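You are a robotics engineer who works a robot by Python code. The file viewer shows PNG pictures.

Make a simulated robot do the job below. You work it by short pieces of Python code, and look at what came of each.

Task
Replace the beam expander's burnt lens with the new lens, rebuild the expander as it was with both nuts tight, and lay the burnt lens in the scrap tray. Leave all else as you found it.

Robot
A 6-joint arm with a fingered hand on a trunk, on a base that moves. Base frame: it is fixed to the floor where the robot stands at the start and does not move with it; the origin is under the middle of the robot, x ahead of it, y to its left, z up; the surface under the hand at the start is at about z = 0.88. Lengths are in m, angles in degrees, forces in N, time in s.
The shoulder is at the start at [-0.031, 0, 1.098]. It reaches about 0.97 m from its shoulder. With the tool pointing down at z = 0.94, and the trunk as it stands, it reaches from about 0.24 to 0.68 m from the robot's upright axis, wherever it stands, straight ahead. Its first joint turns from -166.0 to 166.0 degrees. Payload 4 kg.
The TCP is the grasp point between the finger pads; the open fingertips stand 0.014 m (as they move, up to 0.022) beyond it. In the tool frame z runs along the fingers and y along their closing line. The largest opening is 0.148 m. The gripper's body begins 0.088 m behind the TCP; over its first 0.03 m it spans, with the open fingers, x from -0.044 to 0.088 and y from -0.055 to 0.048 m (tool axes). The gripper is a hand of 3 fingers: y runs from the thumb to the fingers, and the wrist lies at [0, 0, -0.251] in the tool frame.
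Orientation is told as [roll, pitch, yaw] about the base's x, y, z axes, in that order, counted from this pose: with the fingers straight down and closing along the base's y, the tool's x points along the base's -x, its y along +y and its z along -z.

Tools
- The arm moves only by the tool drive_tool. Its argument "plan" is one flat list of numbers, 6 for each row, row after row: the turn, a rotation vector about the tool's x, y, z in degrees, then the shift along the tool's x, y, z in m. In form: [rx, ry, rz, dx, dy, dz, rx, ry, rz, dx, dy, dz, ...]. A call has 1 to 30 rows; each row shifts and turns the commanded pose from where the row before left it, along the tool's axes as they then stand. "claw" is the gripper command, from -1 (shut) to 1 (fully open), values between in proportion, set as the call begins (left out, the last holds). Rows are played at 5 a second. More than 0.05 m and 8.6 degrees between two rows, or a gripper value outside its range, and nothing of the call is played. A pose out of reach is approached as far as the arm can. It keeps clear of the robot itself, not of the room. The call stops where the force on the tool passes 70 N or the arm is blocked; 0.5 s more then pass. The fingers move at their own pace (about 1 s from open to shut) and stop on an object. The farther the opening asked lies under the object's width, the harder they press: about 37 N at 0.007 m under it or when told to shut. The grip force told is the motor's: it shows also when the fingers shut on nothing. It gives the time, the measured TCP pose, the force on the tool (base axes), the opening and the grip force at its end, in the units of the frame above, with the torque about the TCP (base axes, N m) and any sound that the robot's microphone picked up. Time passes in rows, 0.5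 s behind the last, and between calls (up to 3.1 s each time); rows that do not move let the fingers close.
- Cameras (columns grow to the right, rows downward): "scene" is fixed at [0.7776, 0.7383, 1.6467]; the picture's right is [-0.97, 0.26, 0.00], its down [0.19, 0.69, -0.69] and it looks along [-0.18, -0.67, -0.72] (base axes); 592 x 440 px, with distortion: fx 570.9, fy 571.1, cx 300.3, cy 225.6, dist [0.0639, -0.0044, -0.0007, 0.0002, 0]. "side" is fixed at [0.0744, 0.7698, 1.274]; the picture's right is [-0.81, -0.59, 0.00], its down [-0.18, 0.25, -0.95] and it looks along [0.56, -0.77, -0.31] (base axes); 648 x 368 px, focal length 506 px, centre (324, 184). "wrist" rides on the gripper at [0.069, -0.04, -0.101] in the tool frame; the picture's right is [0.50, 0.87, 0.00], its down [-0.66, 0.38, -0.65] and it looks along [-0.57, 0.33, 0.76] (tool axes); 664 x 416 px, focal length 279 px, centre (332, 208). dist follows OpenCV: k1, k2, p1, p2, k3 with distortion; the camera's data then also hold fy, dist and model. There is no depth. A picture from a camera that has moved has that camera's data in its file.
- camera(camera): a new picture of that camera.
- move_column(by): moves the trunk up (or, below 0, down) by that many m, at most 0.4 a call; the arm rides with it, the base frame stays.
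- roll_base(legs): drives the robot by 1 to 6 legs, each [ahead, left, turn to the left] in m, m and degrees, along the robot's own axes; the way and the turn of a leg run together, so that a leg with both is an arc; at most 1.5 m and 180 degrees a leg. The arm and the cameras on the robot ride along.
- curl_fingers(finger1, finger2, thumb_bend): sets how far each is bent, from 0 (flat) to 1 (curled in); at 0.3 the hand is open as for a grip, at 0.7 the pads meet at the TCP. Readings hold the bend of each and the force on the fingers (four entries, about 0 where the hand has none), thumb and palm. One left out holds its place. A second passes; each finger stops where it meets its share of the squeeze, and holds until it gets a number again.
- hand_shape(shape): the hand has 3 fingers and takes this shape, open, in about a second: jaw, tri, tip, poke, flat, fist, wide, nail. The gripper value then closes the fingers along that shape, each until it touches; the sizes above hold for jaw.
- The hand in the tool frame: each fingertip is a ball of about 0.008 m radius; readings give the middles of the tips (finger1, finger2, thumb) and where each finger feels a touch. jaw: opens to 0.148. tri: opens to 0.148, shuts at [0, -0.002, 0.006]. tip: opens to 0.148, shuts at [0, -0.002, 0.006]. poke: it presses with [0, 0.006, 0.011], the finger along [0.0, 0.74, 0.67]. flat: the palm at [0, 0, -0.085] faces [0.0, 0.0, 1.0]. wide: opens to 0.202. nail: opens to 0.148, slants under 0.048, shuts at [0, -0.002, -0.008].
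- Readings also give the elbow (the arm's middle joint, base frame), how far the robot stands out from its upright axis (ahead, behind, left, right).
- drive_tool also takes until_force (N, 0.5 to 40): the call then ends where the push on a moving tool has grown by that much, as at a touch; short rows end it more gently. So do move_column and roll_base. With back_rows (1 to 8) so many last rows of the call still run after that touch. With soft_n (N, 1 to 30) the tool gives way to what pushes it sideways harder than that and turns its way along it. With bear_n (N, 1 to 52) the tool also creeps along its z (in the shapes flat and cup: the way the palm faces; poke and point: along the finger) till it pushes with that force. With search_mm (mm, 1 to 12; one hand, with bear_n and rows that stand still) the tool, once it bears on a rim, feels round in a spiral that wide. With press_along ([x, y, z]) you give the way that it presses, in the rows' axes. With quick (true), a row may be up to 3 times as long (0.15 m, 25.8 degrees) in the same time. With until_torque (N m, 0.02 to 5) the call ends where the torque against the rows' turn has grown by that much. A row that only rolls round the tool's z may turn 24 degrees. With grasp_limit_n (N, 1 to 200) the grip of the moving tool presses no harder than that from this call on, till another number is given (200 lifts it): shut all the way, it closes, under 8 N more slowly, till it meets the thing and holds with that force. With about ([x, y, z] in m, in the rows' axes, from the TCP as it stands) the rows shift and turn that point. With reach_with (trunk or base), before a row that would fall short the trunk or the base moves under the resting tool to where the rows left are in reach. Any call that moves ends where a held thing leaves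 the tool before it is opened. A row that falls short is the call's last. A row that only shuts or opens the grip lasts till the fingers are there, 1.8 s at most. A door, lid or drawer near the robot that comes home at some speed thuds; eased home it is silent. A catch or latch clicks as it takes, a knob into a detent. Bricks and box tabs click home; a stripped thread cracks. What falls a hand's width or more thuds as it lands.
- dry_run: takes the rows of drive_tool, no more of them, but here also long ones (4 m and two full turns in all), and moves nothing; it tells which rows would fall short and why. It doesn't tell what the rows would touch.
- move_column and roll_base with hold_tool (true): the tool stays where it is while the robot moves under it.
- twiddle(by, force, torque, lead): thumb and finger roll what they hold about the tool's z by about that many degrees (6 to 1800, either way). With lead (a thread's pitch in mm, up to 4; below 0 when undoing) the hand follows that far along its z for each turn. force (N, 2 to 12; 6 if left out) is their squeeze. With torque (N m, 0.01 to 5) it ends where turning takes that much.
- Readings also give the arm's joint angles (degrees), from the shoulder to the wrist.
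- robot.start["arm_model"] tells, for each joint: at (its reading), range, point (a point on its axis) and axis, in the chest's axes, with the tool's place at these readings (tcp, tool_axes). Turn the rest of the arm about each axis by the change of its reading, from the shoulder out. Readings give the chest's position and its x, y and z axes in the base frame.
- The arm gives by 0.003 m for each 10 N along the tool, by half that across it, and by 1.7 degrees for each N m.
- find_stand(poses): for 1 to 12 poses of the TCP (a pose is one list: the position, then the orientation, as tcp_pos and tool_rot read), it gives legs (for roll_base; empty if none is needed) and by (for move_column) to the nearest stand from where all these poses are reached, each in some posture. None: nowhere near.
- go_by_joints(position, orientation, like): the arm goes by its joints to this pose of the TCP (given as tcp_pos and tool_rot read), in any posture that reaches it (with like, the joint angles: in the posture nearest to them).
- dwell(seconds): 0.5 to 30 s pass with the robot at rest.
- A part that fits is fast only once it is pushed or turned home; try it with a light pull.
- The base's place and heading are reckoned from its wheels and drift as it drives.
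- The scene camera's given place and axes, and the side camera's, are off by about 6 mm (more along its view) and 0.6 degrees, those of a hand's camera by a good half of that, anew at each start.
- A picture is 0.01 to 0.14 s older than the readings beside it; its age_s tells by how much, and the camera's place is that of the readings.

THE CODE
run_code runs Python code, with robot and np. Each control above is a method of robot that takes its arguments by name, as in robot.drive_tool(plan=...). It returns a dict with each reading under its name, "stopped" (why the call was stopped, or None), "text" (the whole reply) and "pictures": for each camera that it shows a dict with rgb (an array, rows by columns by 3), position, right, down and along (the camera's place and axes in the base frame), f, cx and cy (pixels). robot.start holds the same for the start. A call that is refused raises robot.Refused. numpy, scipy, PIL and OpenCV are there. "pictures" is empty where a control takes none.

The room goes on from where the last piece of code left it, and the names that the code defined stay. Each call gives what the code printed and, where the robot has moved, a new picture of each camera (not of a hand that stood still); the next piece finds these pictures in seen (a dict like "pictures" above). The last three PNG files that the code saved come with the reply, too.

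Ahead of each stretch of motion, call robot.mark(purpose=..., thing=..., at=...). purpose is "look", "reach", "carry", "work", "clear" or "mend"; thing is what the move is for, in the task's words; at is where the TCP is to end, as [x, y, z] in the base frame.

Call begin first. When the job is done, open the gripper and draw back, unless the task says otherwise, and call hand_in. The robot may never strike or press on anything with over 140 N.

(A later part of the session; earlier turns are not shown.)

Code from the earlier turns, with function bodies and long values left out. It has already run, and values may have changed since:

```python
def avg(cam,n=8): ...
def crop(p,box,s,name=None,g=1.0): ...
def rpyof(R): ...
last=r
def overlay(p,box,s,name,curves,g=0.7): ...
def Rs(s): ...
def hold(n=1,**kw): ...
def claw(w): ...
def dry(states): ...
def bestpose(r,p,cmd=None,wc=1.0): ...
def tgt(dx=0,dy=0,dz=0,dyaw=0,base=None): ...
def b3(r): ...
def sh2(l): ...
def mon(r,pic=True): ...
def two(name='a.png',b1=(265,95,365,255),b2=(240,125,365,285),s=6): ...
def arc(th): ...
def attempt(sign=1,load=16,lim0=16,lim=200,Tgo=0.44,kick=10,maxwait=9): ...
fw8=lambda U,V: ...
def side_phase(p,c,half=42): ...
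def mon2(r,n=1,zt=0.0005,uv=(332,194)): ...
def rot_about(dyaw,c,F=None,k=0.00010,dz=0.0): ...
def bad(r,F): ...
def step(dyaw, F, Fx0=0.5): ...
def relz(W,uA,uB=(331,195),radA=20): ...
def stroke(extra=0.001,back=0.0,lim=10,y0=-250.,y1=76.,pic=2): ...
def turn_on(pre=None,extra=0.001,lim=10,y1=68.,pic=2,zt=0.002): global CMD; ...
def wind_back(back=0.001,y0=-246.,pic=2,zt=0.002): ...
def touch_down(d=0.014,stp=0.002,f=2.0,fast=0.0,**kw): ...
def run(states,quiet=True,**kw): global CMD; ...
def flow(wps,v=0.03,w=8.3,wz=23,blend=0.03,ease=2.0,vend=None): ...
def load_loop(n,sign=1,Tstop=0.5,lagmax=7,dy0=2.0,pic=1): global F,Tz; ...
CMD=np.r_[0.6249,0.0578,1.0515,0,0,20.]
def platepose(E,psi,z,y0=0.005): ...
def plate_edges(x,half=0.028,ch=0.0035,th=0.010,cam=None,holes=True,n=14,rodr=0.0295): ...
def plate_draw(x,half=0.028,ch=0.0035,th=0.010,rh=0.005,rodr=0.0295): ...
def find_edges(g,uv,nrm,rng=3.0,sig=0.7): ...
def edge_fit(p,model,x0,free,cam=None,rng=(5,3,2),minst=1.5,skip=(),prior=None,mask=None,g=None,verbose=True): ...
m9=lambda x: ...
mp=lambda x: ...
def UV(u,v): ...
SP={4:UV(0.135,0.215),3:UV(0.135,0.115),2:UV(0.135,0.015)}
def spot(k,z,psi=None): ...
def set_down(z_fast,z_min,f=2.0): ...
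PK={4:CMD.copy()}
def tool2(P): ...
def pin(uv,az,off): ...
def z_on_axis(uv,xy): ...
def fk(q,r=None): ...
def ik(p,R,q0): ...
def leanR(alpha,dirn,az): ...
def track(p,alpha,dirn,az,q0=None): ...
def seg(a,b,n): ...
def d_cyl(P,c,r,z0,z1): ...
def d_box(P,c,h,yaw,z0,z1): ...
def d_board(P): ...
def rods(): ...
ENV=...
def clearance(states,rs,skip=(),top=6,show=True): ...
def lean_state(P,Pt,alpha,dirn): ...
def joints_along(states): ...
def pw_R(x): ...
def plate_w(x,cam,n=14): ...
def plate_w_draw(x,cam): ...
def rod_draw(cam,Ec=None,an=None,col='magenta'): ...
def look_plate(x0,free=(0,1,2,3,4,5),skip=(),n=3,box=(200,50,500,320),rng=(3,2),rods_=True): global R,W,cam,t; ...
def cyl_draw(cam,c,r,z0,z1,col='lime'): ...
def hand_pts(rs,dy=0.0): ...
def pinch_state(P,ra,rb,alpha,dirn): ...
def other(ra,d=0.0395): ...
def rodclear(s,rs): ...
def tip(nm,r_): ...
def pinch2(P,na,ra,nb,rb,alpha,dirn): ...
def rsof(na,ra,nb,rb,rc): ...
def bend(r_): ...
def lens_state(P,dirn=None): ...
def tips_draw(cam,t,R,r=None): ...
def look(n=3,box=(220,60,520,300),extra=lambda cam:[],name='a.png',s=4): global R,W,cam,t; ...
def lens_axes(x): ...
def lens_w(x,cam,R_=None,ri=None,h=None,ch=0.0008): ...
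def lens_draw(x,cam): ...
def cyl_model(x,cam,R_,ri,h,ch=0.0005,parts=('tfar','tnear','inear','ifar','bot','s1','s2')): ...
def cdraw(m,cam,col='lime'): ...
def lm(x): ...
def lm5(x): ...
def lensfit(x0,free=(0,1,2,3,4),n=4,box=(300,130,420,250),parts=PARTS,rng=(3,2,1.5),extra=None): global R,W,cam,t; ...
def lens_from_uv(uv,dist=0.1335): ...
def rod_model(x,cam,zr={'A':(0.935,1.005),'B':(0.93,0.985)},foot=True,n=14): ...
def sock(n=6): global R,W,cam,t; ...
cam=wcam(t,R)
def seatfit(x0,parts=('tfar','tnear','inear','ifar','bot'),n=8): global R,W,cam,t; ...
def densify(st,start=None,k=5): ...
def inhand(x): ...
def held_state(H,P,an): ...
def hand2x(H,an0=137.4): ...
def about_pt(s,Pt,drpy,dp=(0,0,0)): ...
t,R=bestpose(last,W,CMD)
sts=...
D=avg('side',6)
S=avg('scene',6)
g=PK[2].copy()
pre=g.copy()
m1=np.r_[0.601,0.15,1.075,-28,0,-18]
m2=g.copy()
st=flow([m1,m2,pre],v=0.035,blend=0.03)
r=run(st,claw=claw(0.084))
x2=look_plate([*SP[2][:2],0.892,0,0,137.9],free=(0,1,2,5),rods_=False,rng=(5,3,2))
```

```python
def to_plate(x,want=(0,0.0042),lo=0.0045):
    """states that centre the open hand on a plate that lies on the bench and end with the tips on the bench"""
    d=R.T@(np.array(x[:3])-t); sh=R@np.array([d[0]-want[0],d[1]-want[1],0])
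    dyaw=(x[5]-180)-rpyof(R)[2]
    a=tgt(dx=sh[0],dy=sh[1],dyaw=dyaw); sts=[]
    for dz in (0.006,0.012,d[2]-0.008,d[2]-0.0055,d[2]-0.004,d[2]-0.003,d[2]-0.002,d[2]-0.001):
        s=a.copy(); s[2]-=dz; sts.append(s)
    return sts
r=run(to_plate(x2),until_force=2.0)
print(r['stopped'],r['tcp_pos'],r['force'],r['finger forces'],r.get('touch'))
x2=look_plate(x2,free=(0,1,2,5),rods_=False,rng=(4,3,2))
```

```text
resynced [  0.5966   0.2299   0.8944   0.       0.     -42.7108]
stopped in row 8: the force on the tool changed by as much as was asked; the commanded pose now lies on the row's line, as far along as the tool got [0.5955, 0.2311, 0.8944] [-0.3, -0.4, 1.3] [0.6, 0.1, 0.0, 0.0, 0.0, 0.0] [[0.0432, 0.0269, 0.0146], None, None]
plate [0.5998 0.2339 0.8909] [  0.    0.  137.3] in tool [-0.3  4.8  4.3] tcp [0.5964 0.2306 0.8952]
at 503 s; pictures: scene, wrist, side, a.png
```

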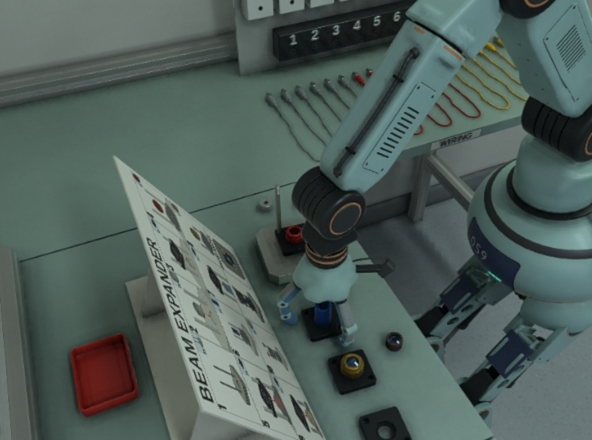

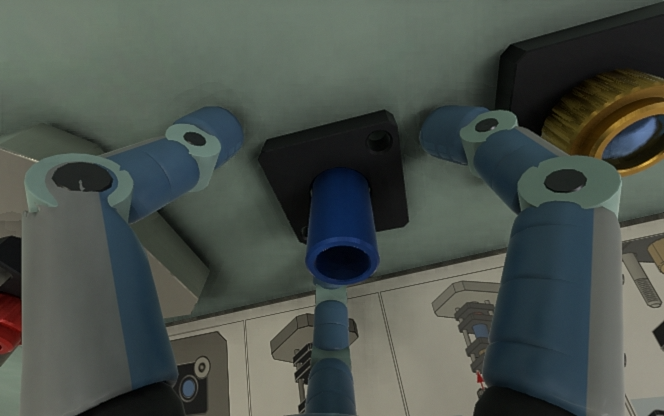

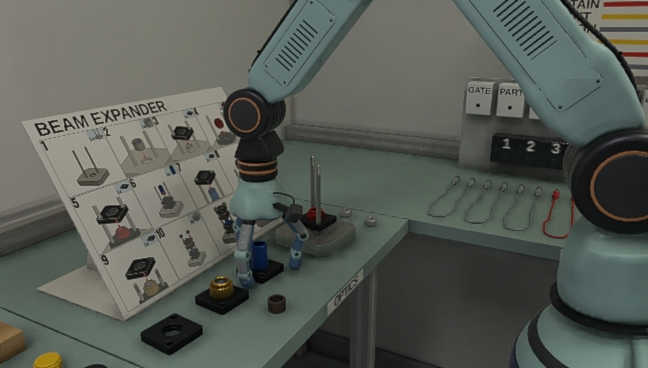

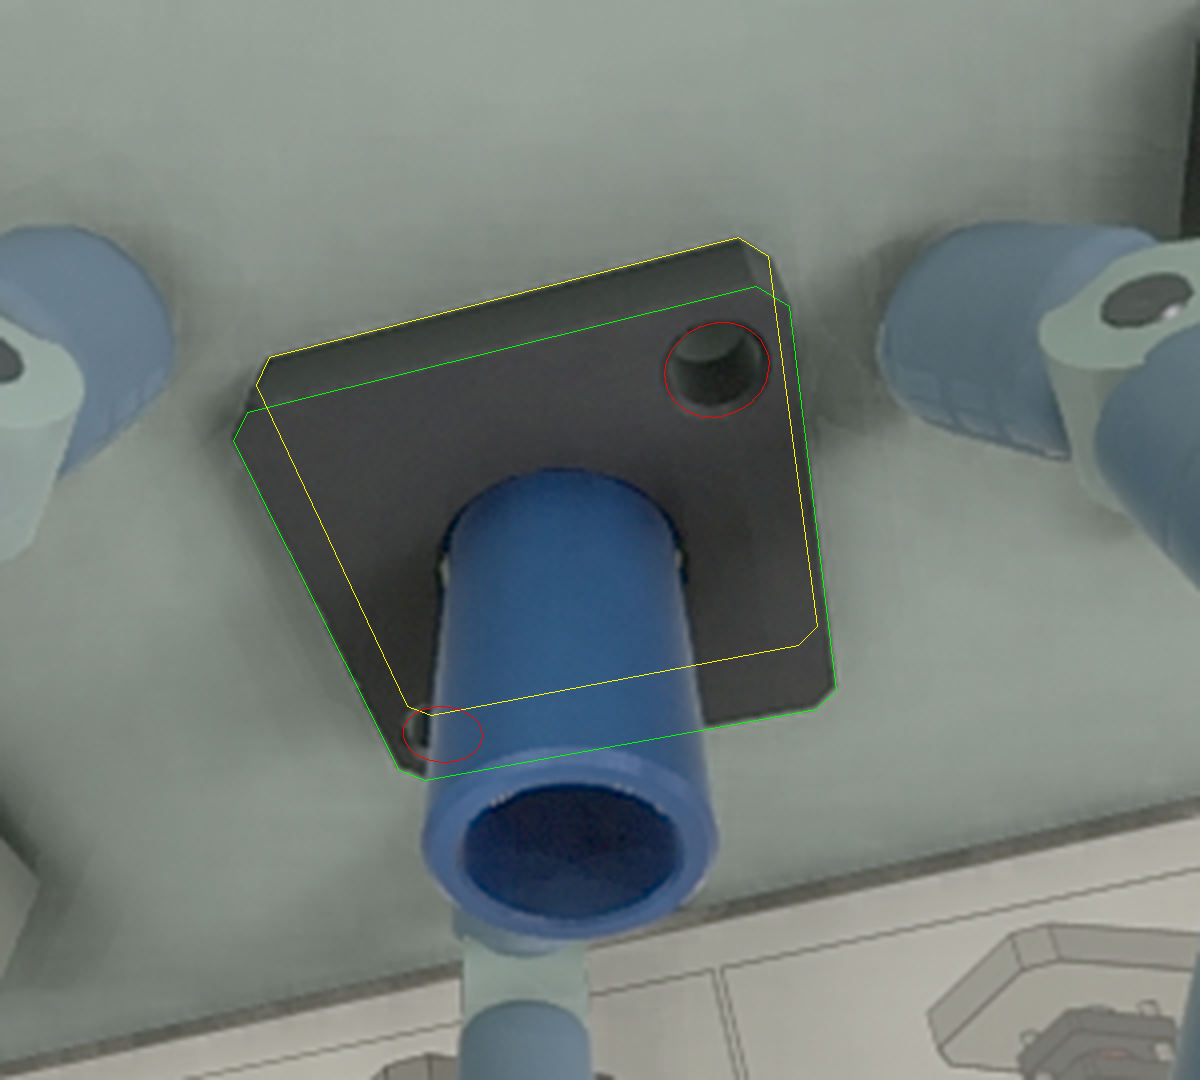

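```python
r=hold(4,claw=claw(0.057),grasp_limit_n=9)
print(r['stopped'],r['tcp_pos'],r['force'],r['width'],r['finger forces'],r['fingertips'],r.get('touch'))
x2=look_plate(x2,free=(0,1,2,3,4,5),rods_=False,rng=(4,3,2))
```

```text
None [0.5954, 0.2312, 0.8941] [-0.2, -0.2, -0.5] 0.0641 [6.4, 6.3, 0.0, 0.0, 6.4, 0.1] [[0.0339, 0.02, 0.006], [-0.0342, 0.0197, 0.0064], [0.0007, -0.0388, 0.0063]] [[0.0304, 0.016, 0.0062], [-0.0297, 0.0163, 0.0066], [0.0, -0.0341, 0.007]]
plate [0.6001 0.2343 0.8908] [ -0.    0.7 137.1] in tool [-0.3  5.3  4.2] tcp [0.5963 0.2307 0.895 ]
at 504 s; pictures: scene, wrist, side, a.png
```

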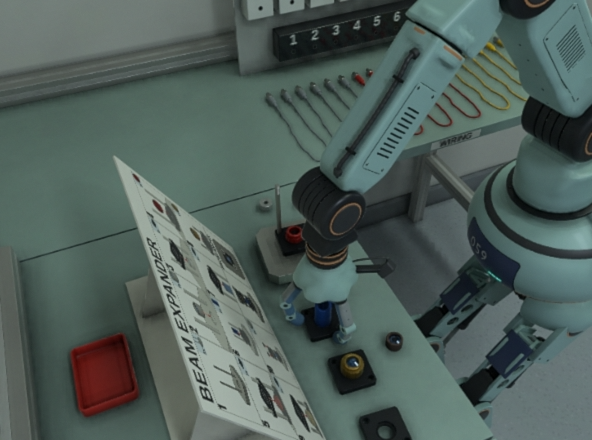

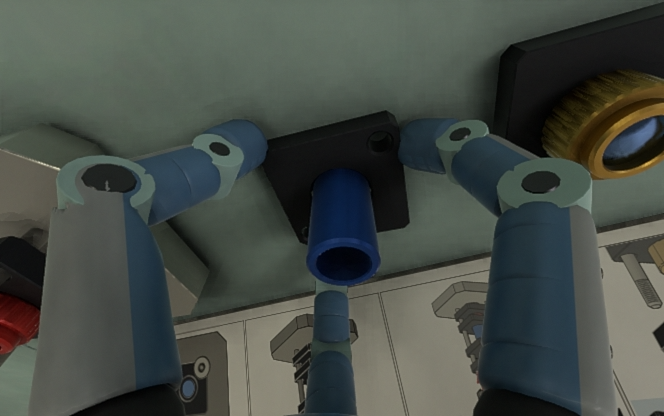

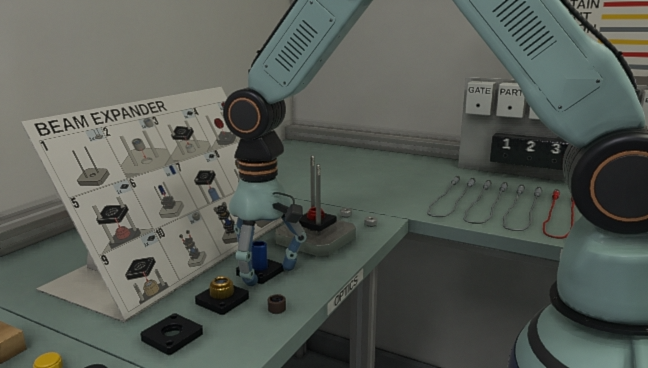

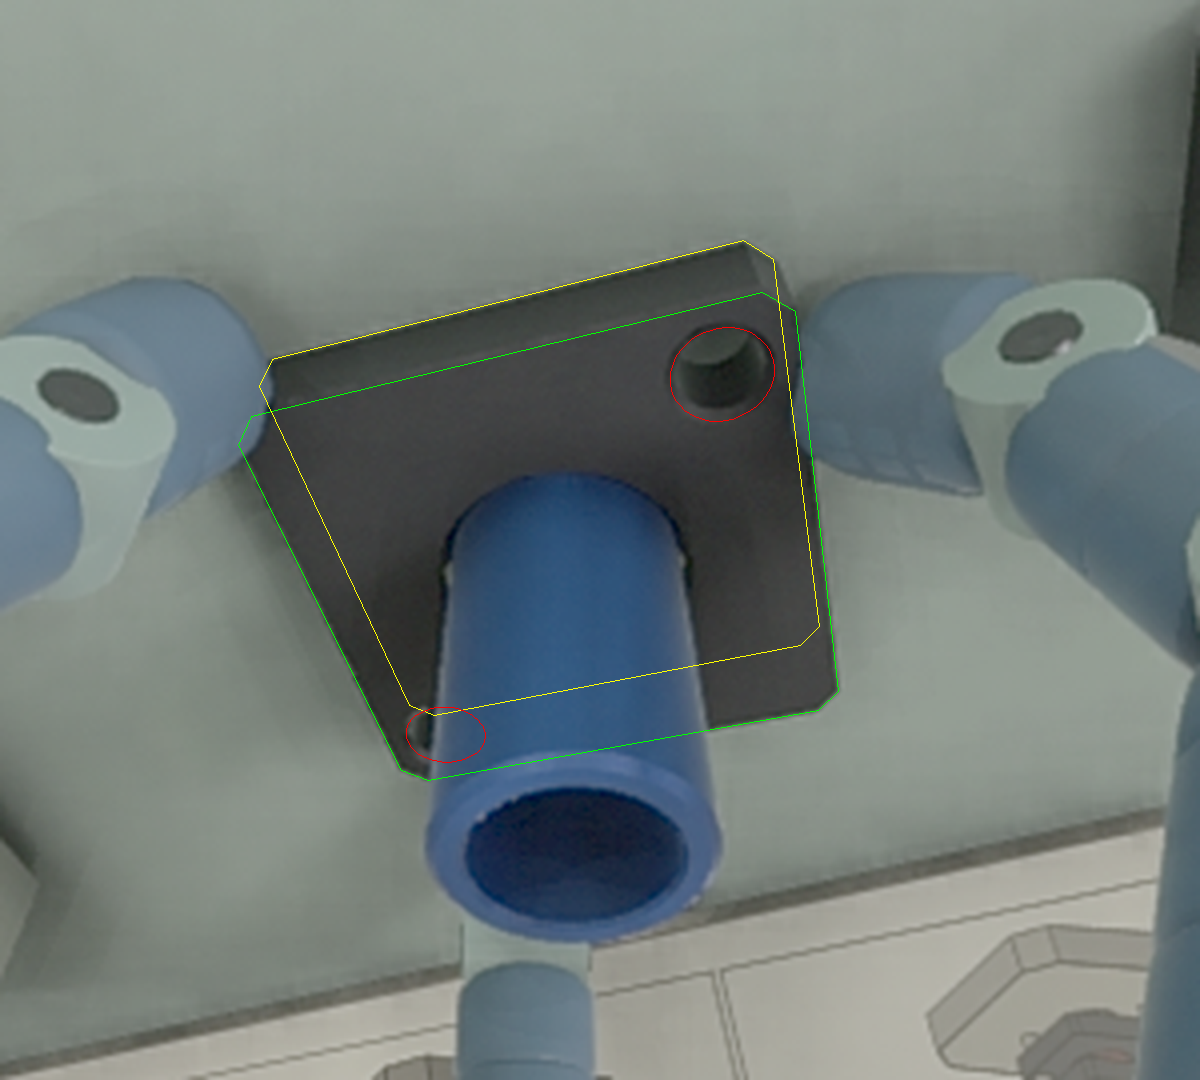

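```python
H2=inhand(x2)
def vert_state(H,P,an):
    """upright hand; only the yaw is taken from the plate"""
    M=H[1]; a_in=(hand2x(H)[5]-180)-rpyof(R)[2]
    s=np.r_[0,0,0,0,0,an-180-a_in]; s[:3]=np.array(P)-Rs(s)@H[0]; return s
Ev=np.array([0.6052,0.0775])
hv=vert_state(H2,[*Ev,1.053],137.4); print(hv)
u0=tgt(dz=0.006); u1=tgt(dz=0.08)
u2=hv.copy(); u2[:3]=[0.599,0.17,hv[2]+0.016]
u3=hv.copy(); u3[2]+=0.016
st=[u0]+list(flow([u1,u2,u3,hv],v=0.028,blend=0.025)) 
st=[tgt(dz=0.003)]+list(flow([u1,u2,u3,hv],v=0.028,blend=0.025))
print(np.round(np.array(st)[:,:3],3))
robot.mark(purpose='carry',thing='second plate with the blue tube',at=[float(v) for v in vert_state(H2,[*Ev,0.950],137.4)[:3]])
r=run(st)
print(len(st),r['stopped'],r['tcp_pos'],r['force'],r['width'],r['finger forces'],r.get('touch'))
W=avg('wrist',1); t,R=bestpose(last,W,CMD)
x2=look_plate(hand2x(H2),rng=(4,3,2),box=(200,20,500,290))
print(t-CMD[:3])
```

```text
[  0.6014   0.0738   1.0572   0.       0.     -42.4976]
[[0.597 0.23  0.897]
 [0.597 0.23  0.904]
 [0.597 0.23  0.928]
 [0.597 0.23  0.956]
 [0.597 0.224 0.983]
 [0.597 0.21  1.007]
 [0.598 0.196 1.03 ]
 [0.599 0.182 1.054]
 [0.599 0.16  1.071]
 [0.6   0.132 1.073]
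 [0.601 0.104 1.073]
 [0.601 0.078 1.07 ]
 [0.601 0.074 1.057]]
13 None [0.5992, 0.0756, 1.0574] [0.7, 0.4, -0.8] 0.0642 [5.9, 6.7, 0.0, 0.1, 7.8, 0.1] [[0.0296, 0.0159, 0.0062], [-0.03, 0.0156, 0.0059], [0.0001, -0.034, 0.0057]]
plate [0.6042 0.0787 1.0536] [  0.4   0.6 137. ] in tool [-0.5  4.9  4.3] tcp [0.6006 0.0754 1.058 ]
[-0.0008  0.0016  0.0008]
at 507 s; pictures: scene, wrist, side, a.png
```

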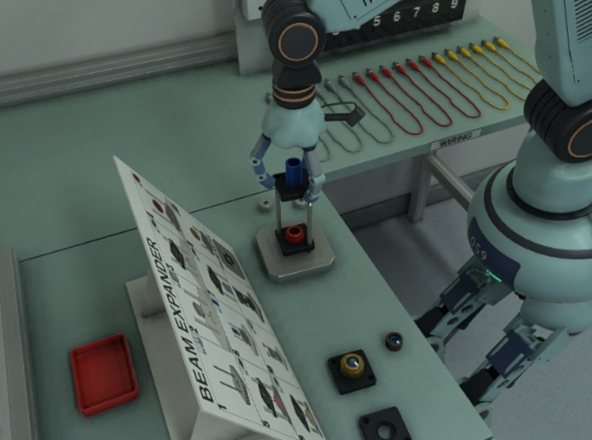

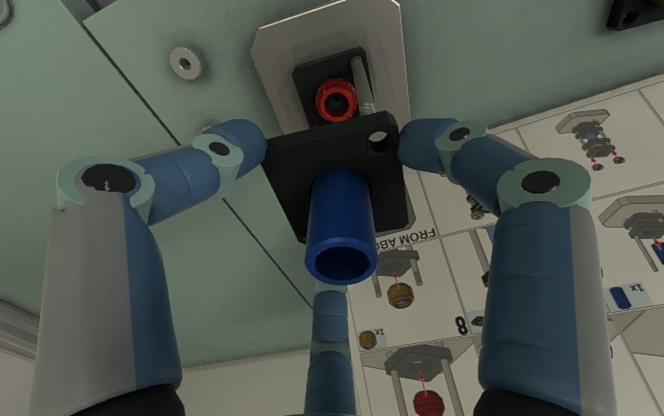

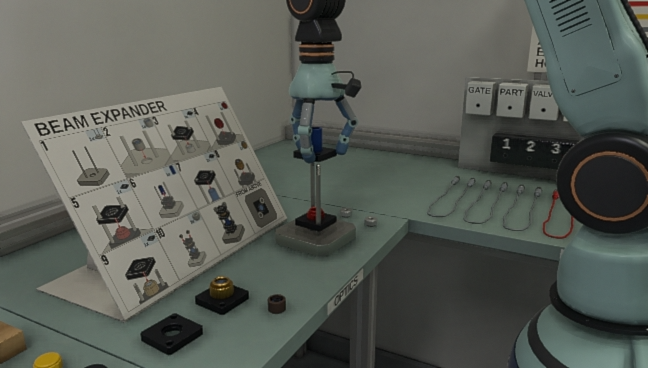

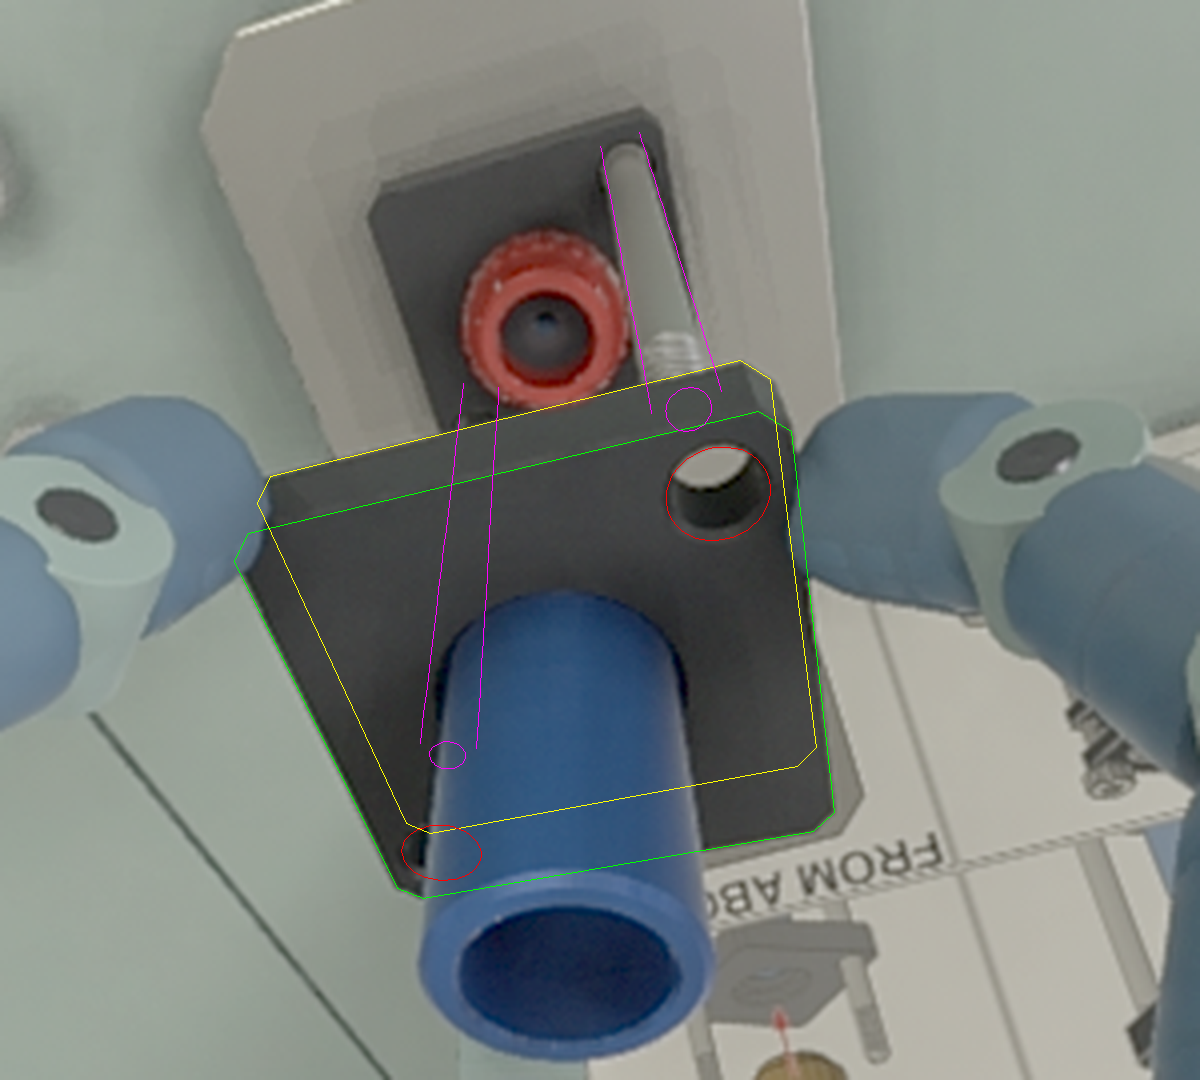

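```python
W=avg('wrist',6)
def rodB_fit(z0,z1,an=137.4):
    def m(x):
        c=np.array(x[:2]); rr=x[2]; v=np.array(cam['position'][:2])-c; a0=np.arctan2(v[1],v[0]); at=np.arccos(rr/np.linalg.norm(v)); zz=np.linspace(z0,z1,14)
        return [('B'+str(k),np.c_[np.full(14,c[0]+rr*np.cos(a0+k*at)),np.full(14,c[1]+rr*np.sin(a0+k*at)),zz]) for k in (1,-1)]
    u=np.array([np.cos(np.radians(an)),np.sin(np.radians(an))])
    x=edge_fit(W,m,[*(Ev+0.029*u),0.0038],[0,1],cam=cam,rng=(3,2),minst=1.0)
    return x[:2], x[:2]-0.029*u
print(rodB_fit(0.935,1.005))
xp=edge_fit(W,lambda x:plate_w(x,cam),[*Ev,0.926,0,0,137.4],[0,1,5],cam=cam,rng=(3,2)); print(xp)
overlay(W,(270,20,420,160),8,'a.png',plate_w_draw(xp,cam),0.6)
u=np.array([np.cos(np.radians(x2[5])),np.sin(np.radians(x2[5]))]); print('holes',x2[:2]+0.029*u,x2[:2]-0.029*u, cam['position'])
```

```text
fit n 28 med 0.1 in 0.89 {'B1': (14, -0.0), 'B-1': (14, -0.1)}
(array([0.5798, 0.097 ]), array([0.6012, 0.0774]))
fit n 70 med 0.19 in 0.8 {'tn0': (3, 1.0), 'b0': (3, 0.4), 'tn1': (14, -0.0), 'b1': (14, -0.1), 'tn2': (3, 0.3), 'b2': (3, -0.1), 't3': (14, 0.2), 't4': (0, None), 't5': (2, 1.7), 't6': (0, None), 't7': (14, 0.7)}
[  0.6048   0.0775   0.926    0.       0.     137.3218]
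holes [0.583  0.0985] [0.6254 0.0589] [0.5293 0.0921 1.1524]
at 507 s; pictures: a.png
```

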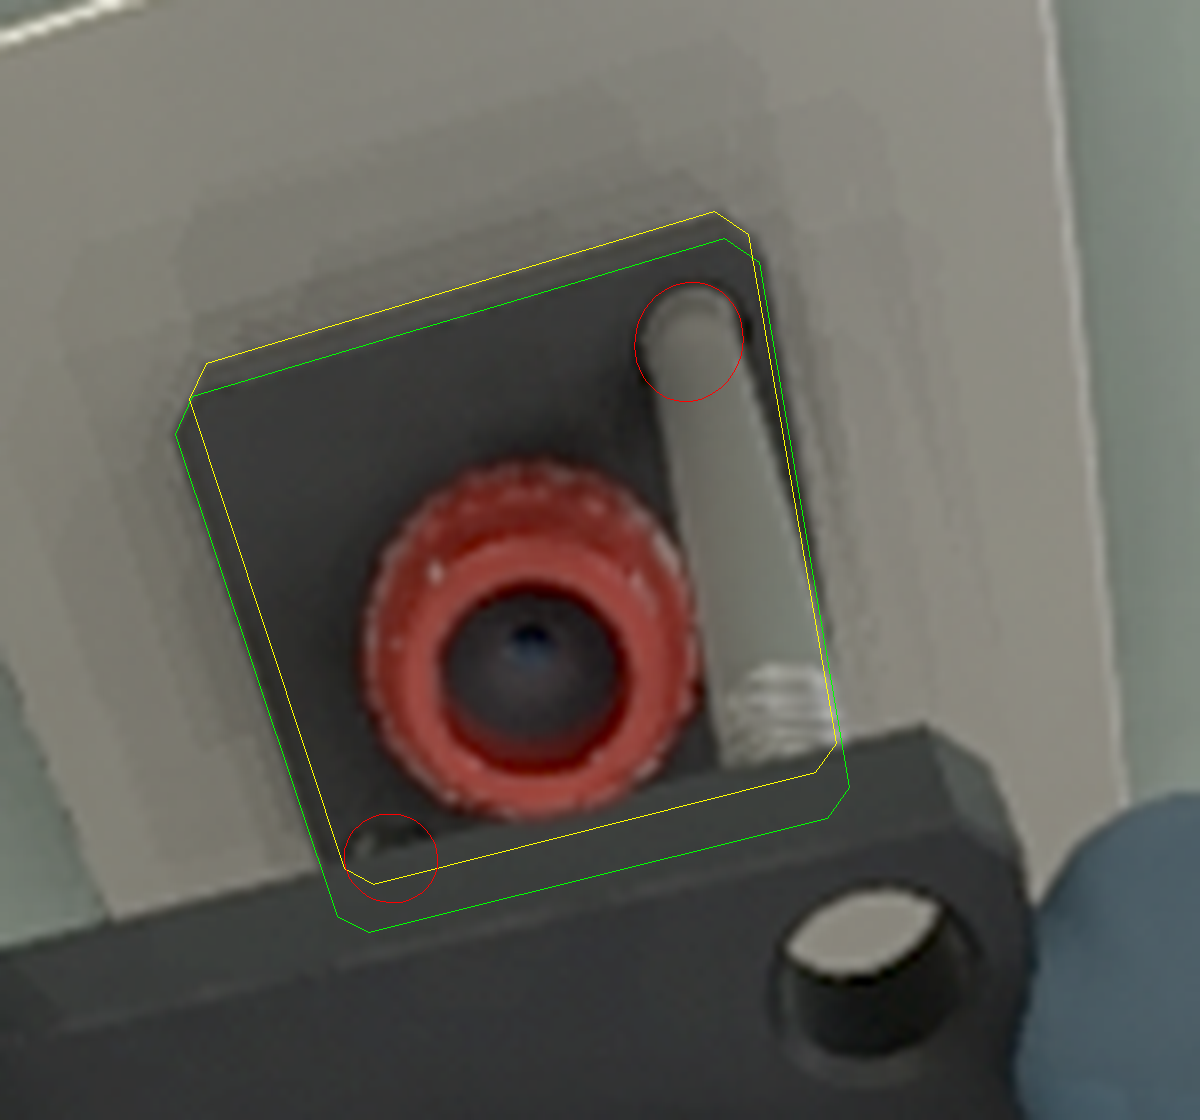

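```python
H2=inhand(x2)
r=run([tgt(dx=0.0006,dy=-0.0011,dz=-d,dyaw=0.3) for d in np.arange(0.002,0.0301,0.0035)],until_force=3.0)
print(r['stopped'],r['tcp_pos'],r['force'],r['torque'],r['finger forces'])
W=avg('wrist',1); t,R=bestpose(last,W,CMD)
x2=look_plate(hand2x(H2),rng=(4,3,2),box=(200,20,500,290))
print(t-CMD[:3])
```

```text
None [0.6007, 0.0742, 1.0281] [-0.2, -0.1, -1.7] [-0.06, 0.01, 0.01] [5.6, 6.7, 0.0, 0.0, 8.2, 0.0]
plate [0.6045 0.0771 1.024 ] [  0.2   0.3 137.5] in tool [-0.3  4.6  4.2] tcp [0.6013 0.0739 1.0283]
[-0.0007  0.0012  0.0011]
at 509 s; pictures: scene, wrist, side, a.png
```

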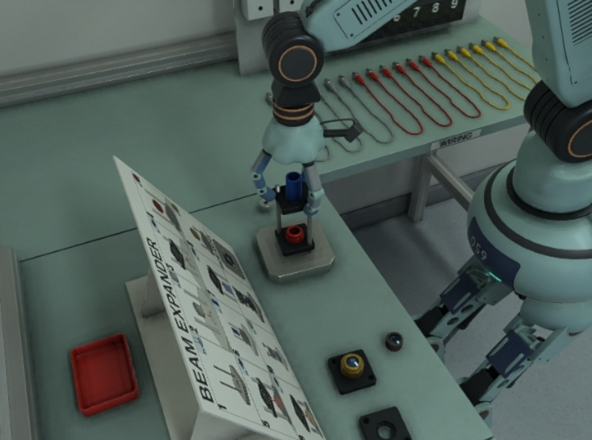

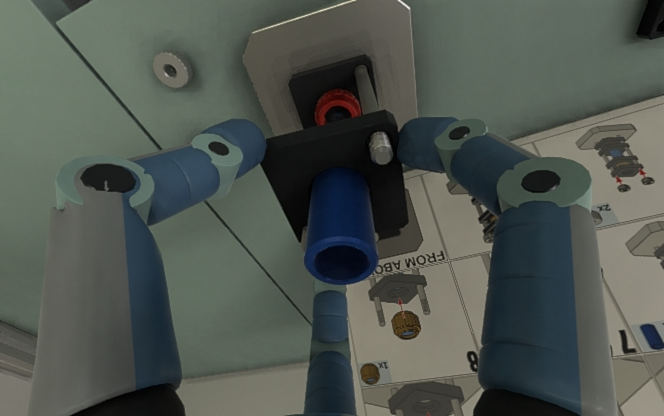

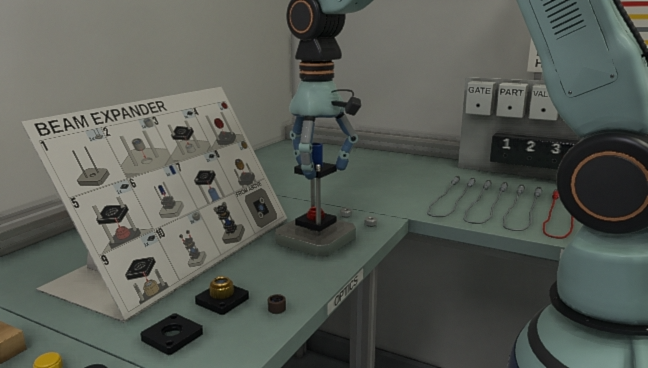

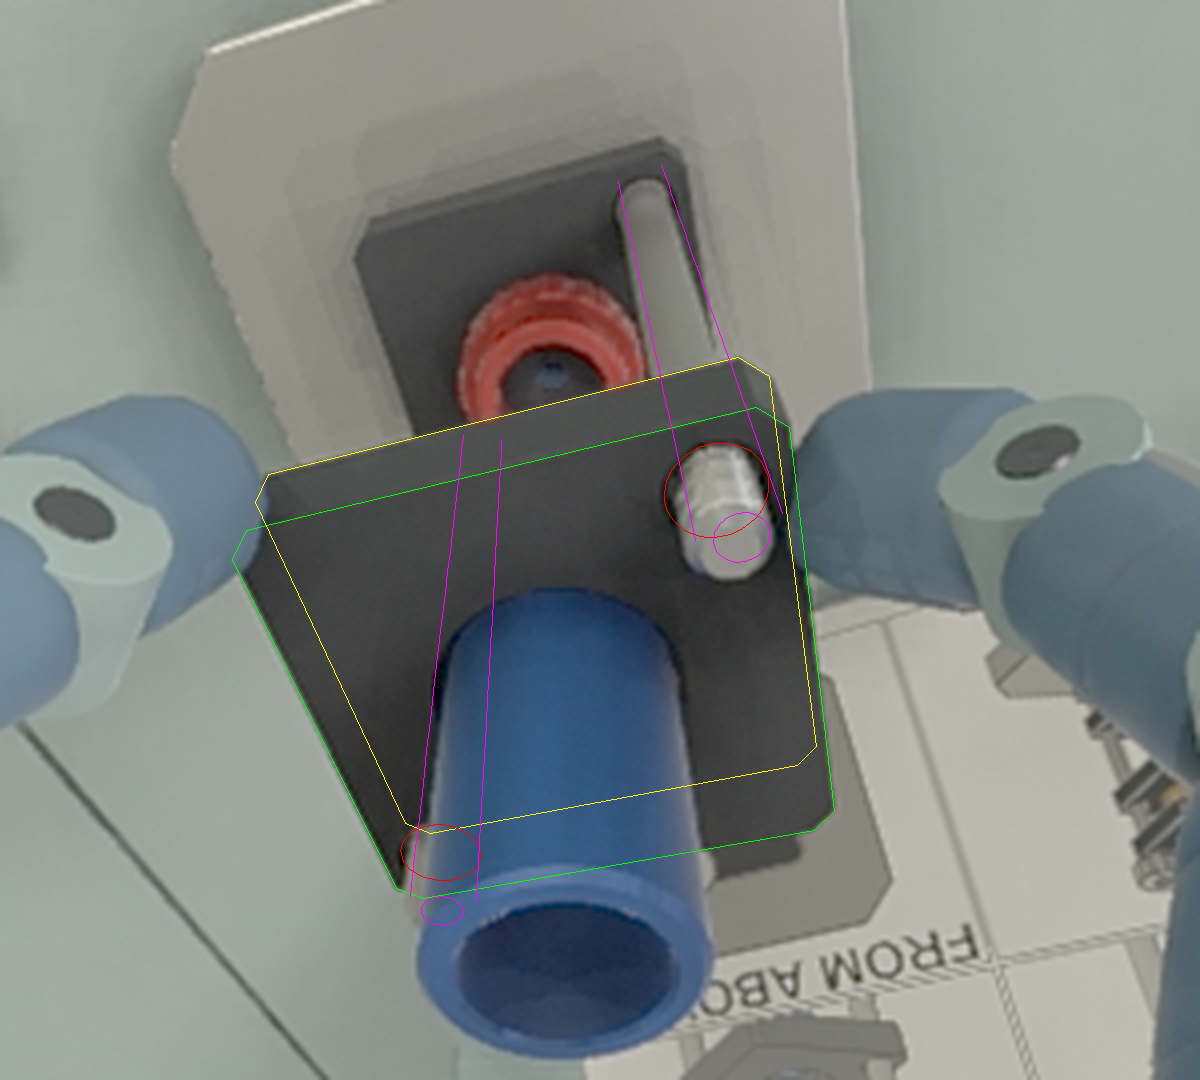

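```python
z0=CMD[2]
ds=list(np.linspace(0.008,0.066,6))+[0.069,0.0715,0.073,0.0745,0.076,0.0775,0.079]
r=run([tgt(dz=-d) for d in ds],until_force=3.5)
print(r['stopped'],r['tcp_pos'],r['force'],r['torque'],r['finger forces'],r.get('touch'),CMD[2]-z0)
W=avg('wrist',1); t,R=bestpose(last,W,CMD)
x2=look_plate(hand2x(H2),rng=(4,3,2),box=(200,20,500,290))
print(t-CMD[:3])
D=avg('side',6); crop(D,(270,150,360,250),10,'b.png',0.7)
```

```text
resynced [  0.602    0.0727   0.9531   0.       0.     -42.1976]
stopped in row 13: the force on the tool changed by as much as was asked; the commanded pose now lies on the row's line, as far along as the tool got [0.6016, 0.0745, 0.9531] [0.2, 0.4, -1.4] [-0.02, -0.01, 0.0] [5.0, 6.5, 0.0, 0.0, 8.3, 0.0] [[0.0303, 0.0153, 0.0067], [-0.0297, 0.0136, 0.006], [-0.0003, -0.0353, 0.0054]] -0.07406612866432549
plate [0.6044 0.0772 0.9502] [  0.9   0.7 137.6] in tool [0.  4.  3.5] tcp [0.6018 0.0743 0.9537]
[-0.0002  0.0016  0.0006]
at 514 s; pictures: scene, wrist, side, a.png, b.png
```

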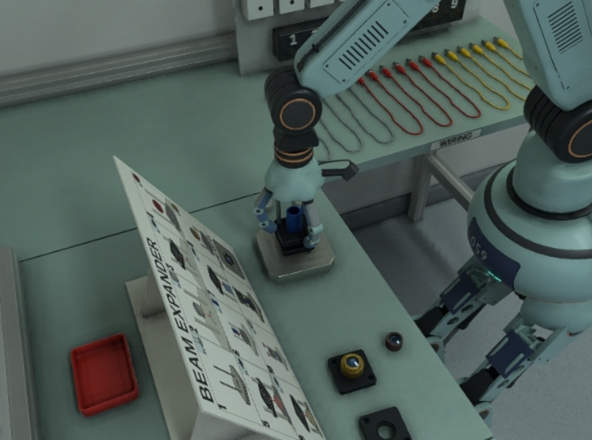

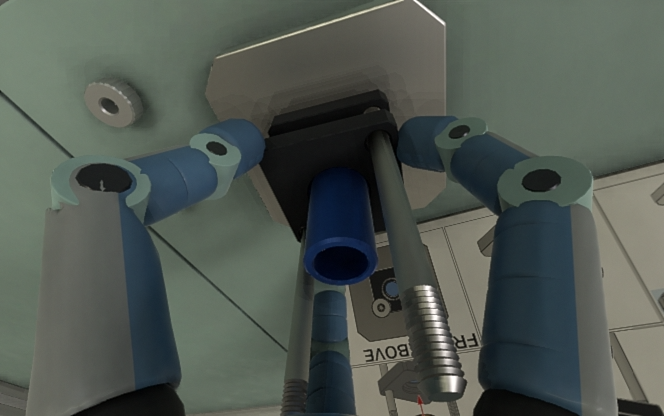

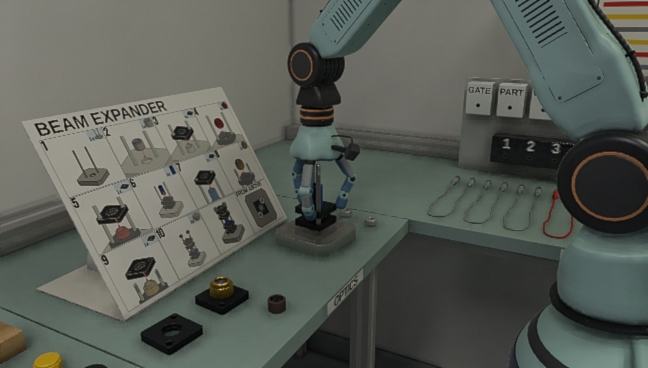

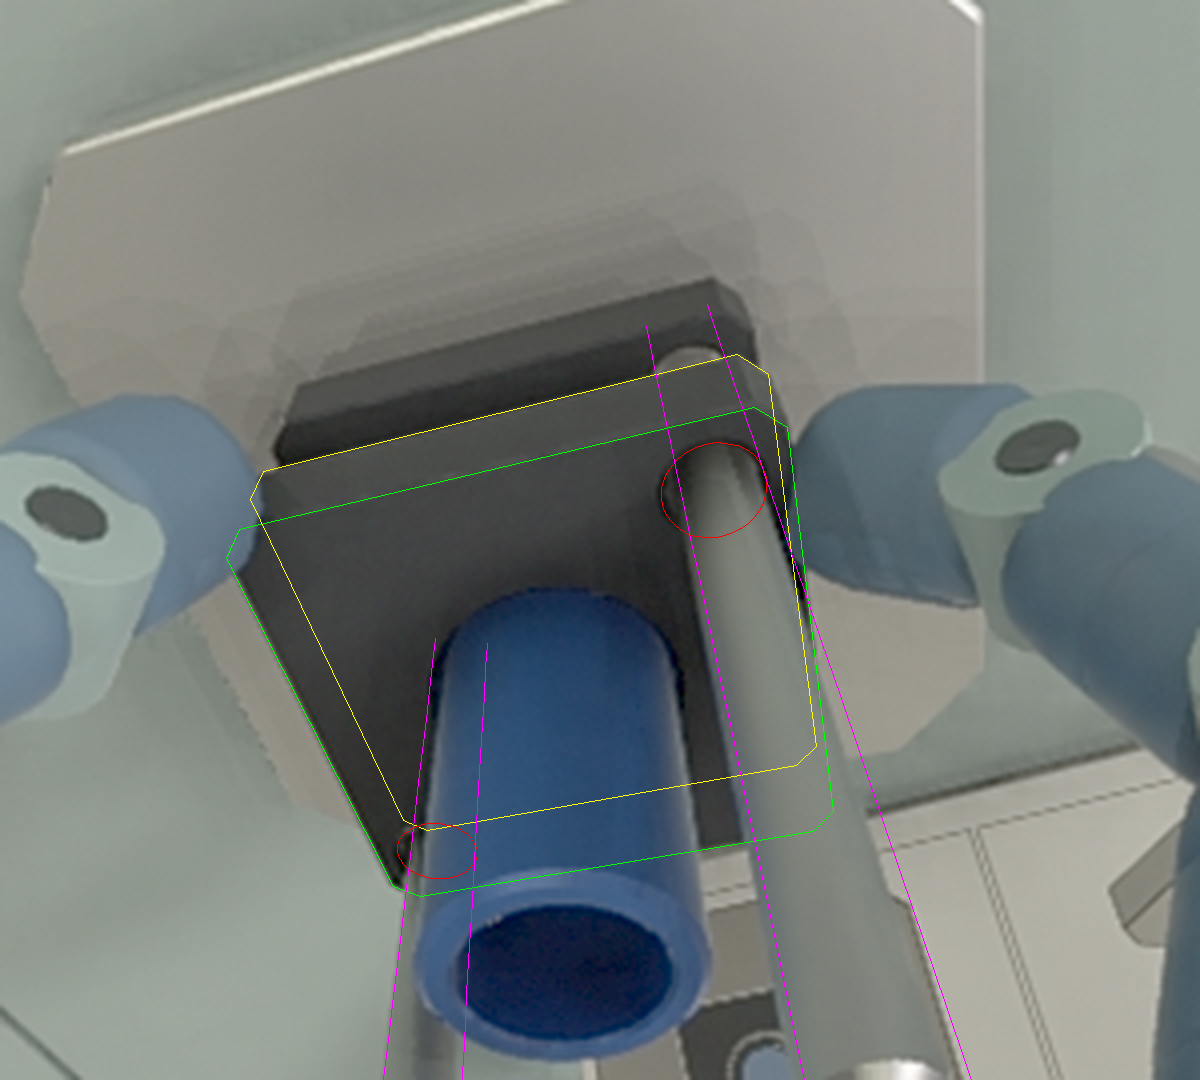

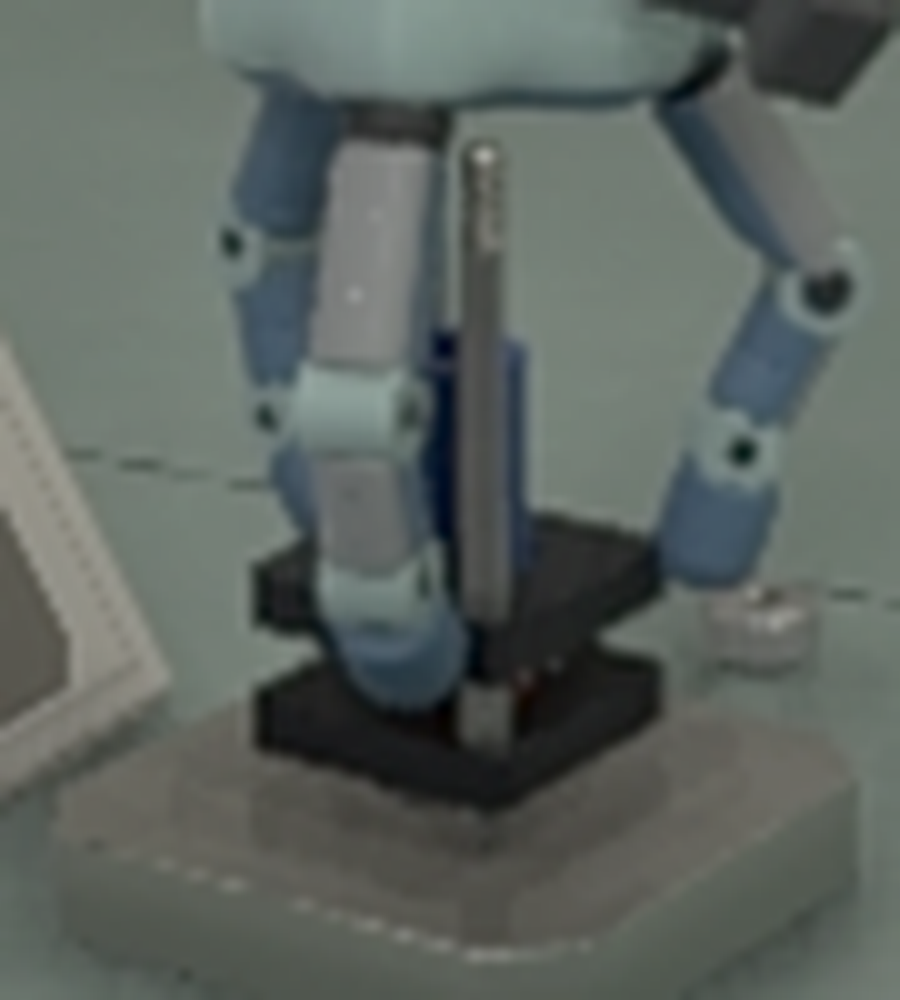

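```python
robot.mark(purpose='clear',thing='second plate with the blue tube',at=[float(CMD[0]),float(CMD[1]),1.06])
r=hold(1,claw=claw(0.084))
print(r['stopped'],r['tcp_pos'],r['force'],r['width'])
x2=look_plate(x2,rng=(3,2),box=(200,20,500,290),n=6)
x2b=look_plate(np.r_[x2[:3],0,0,x2[5]],free=(0,1,2,5),rng=(3,2),box=(200,20,500,290),n=6)
print(t-CMD[:3])
```

```text
None [0.6015, 0.0743, 0.9532] [0.3, 0.7, -0.4] 0.0834
plate [0.6043 0.0772 0.9505] [  1.1   0.9 137.6] in tool [0.1 4.  3.2] tcp [0.6017 0.0742 0.9537]
plate [0.6045 0.0773 0.9501] [  0.    0.  137.4] in tool [0.  4.2 3.6] tcp [0.6017 0.0742 0.9537]
[-0.0003  0.0015  0.0006]
at 515 s; pictures: scene, wrist, side, a.png
```

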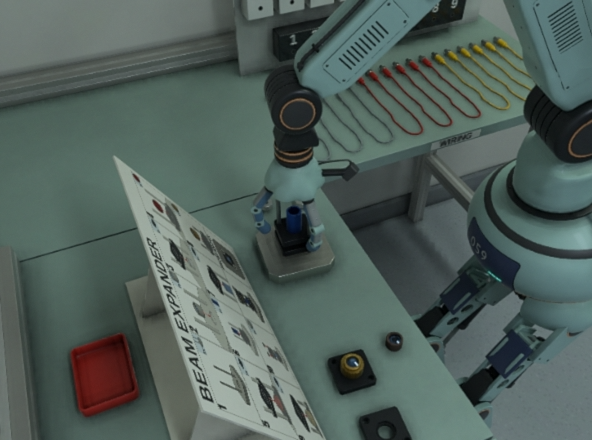

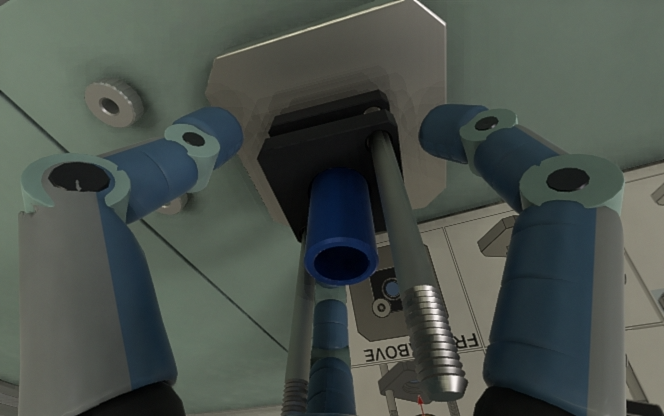

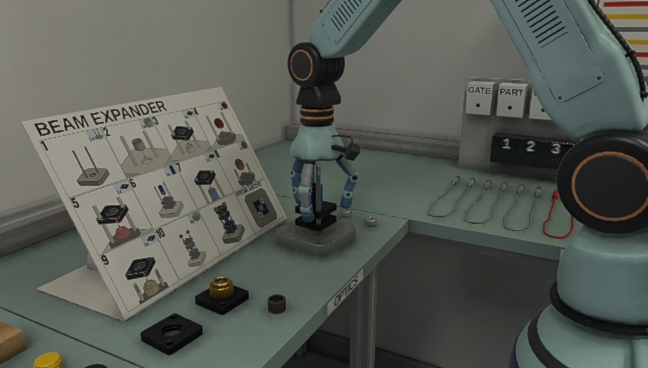

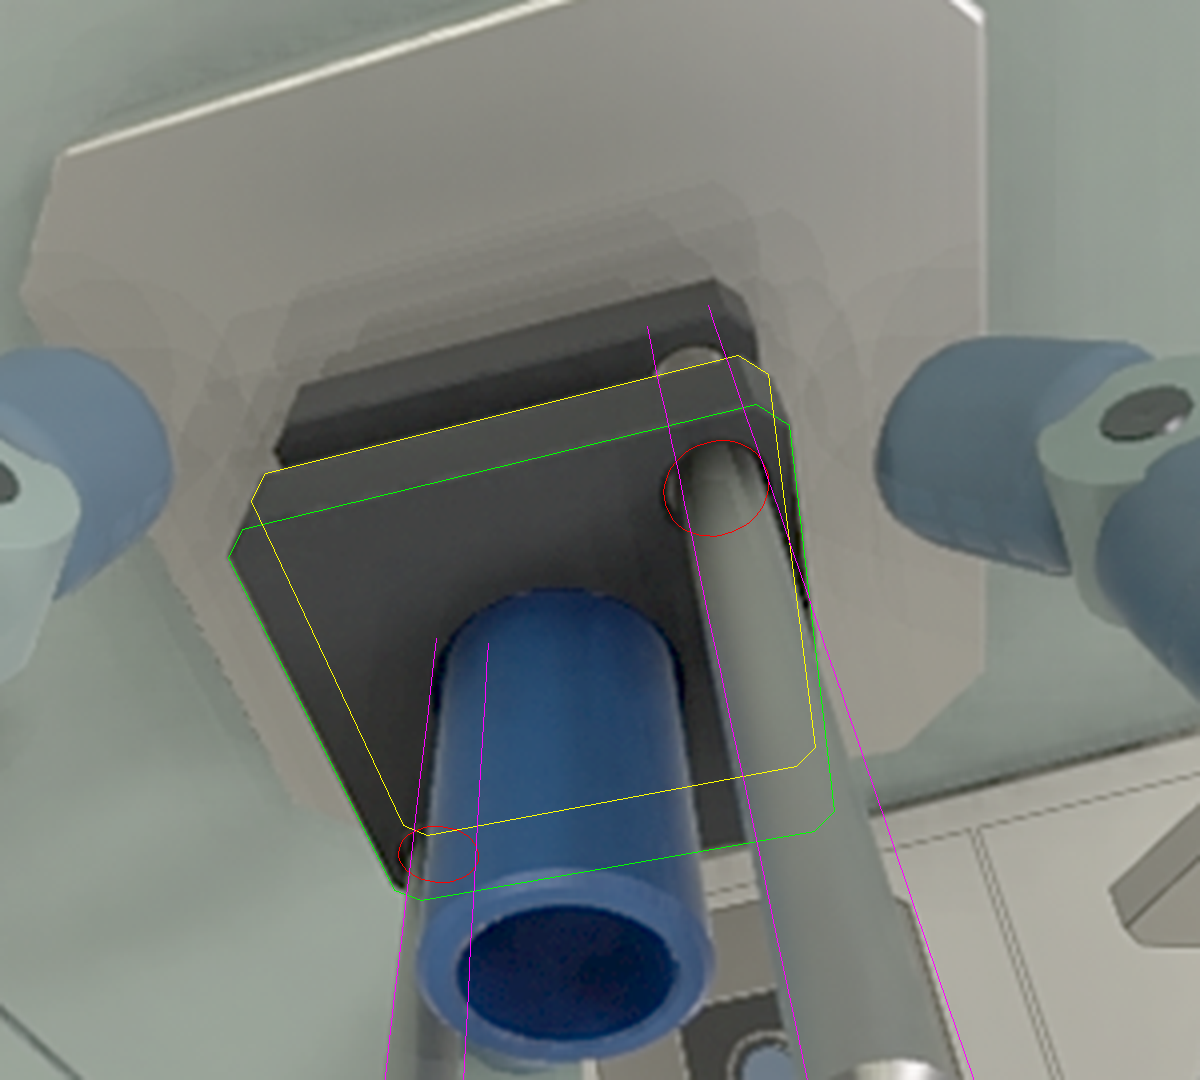

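```python
g=PK[3].copy(); g[2]=0.895
pre=g.copy(); pre[2]=0.918; pre[:2]+=np.array([0,-0.0012])
u1=tgt(); u1[2]=1.078
u2=pre.copy(); u2[:3]=[0.592,0.19,1.065]
u3=pre.copy(); u3[2]=0.965
st=flow([u1,u2,u3,pre],v=0.033,blend=0.02)
del ENV['p1'],ENV['red'],ENV['p2'],ENV['blue'],ENV['newlens']
clearance(densify(st),[0.05]*3)
robot.mark(purpose='reach',thing='third plate with the gold cell',at=[float(v) for v in g[:3]])
r=run(st)
print(len(st),r['stopped'],r['tcp_pos'],r['force'],r['width'],r['joint angles'])
x3=look_plate([*SP[3][:2],0.892,0,0,137.6],free=(0,1,2,5),rods_=False,rng=(5,3,2))
print(t-CMD[:3])
D=avg('side',6); crop(D,(270,150,360,250),10,'b.png',0.7)
```

```text
[('f1-rodB', np.float64(1.4), 0), ('f2-rodA', np.float64(2.6), 0), ('palm-rodA', np.float64(6.4), 0), ('palm-rodB', np.float64(6.4), 0), ('f1-p3', np.float64(16.5), 74), ('th-p3', np.float64(16.9), 74)]
15 None [0.5794, 0.3311, 0.9155] [-1.0, -0.5, -0.5] 0.0836 [-20.0, 25.6, 0.0, 101.9, -4.4, 44.7, -16.1]
plate [0.5843 0.3312 0.8927] [  0.    0.  137.6] in tool [-2.1  3.5 24. ] tcp [0.5805 0.3301 0.9167]
[-0.0006  0.0011 -0.0013]
at 518 s; pictures: scene, wrist, side, a.png, b.png
```

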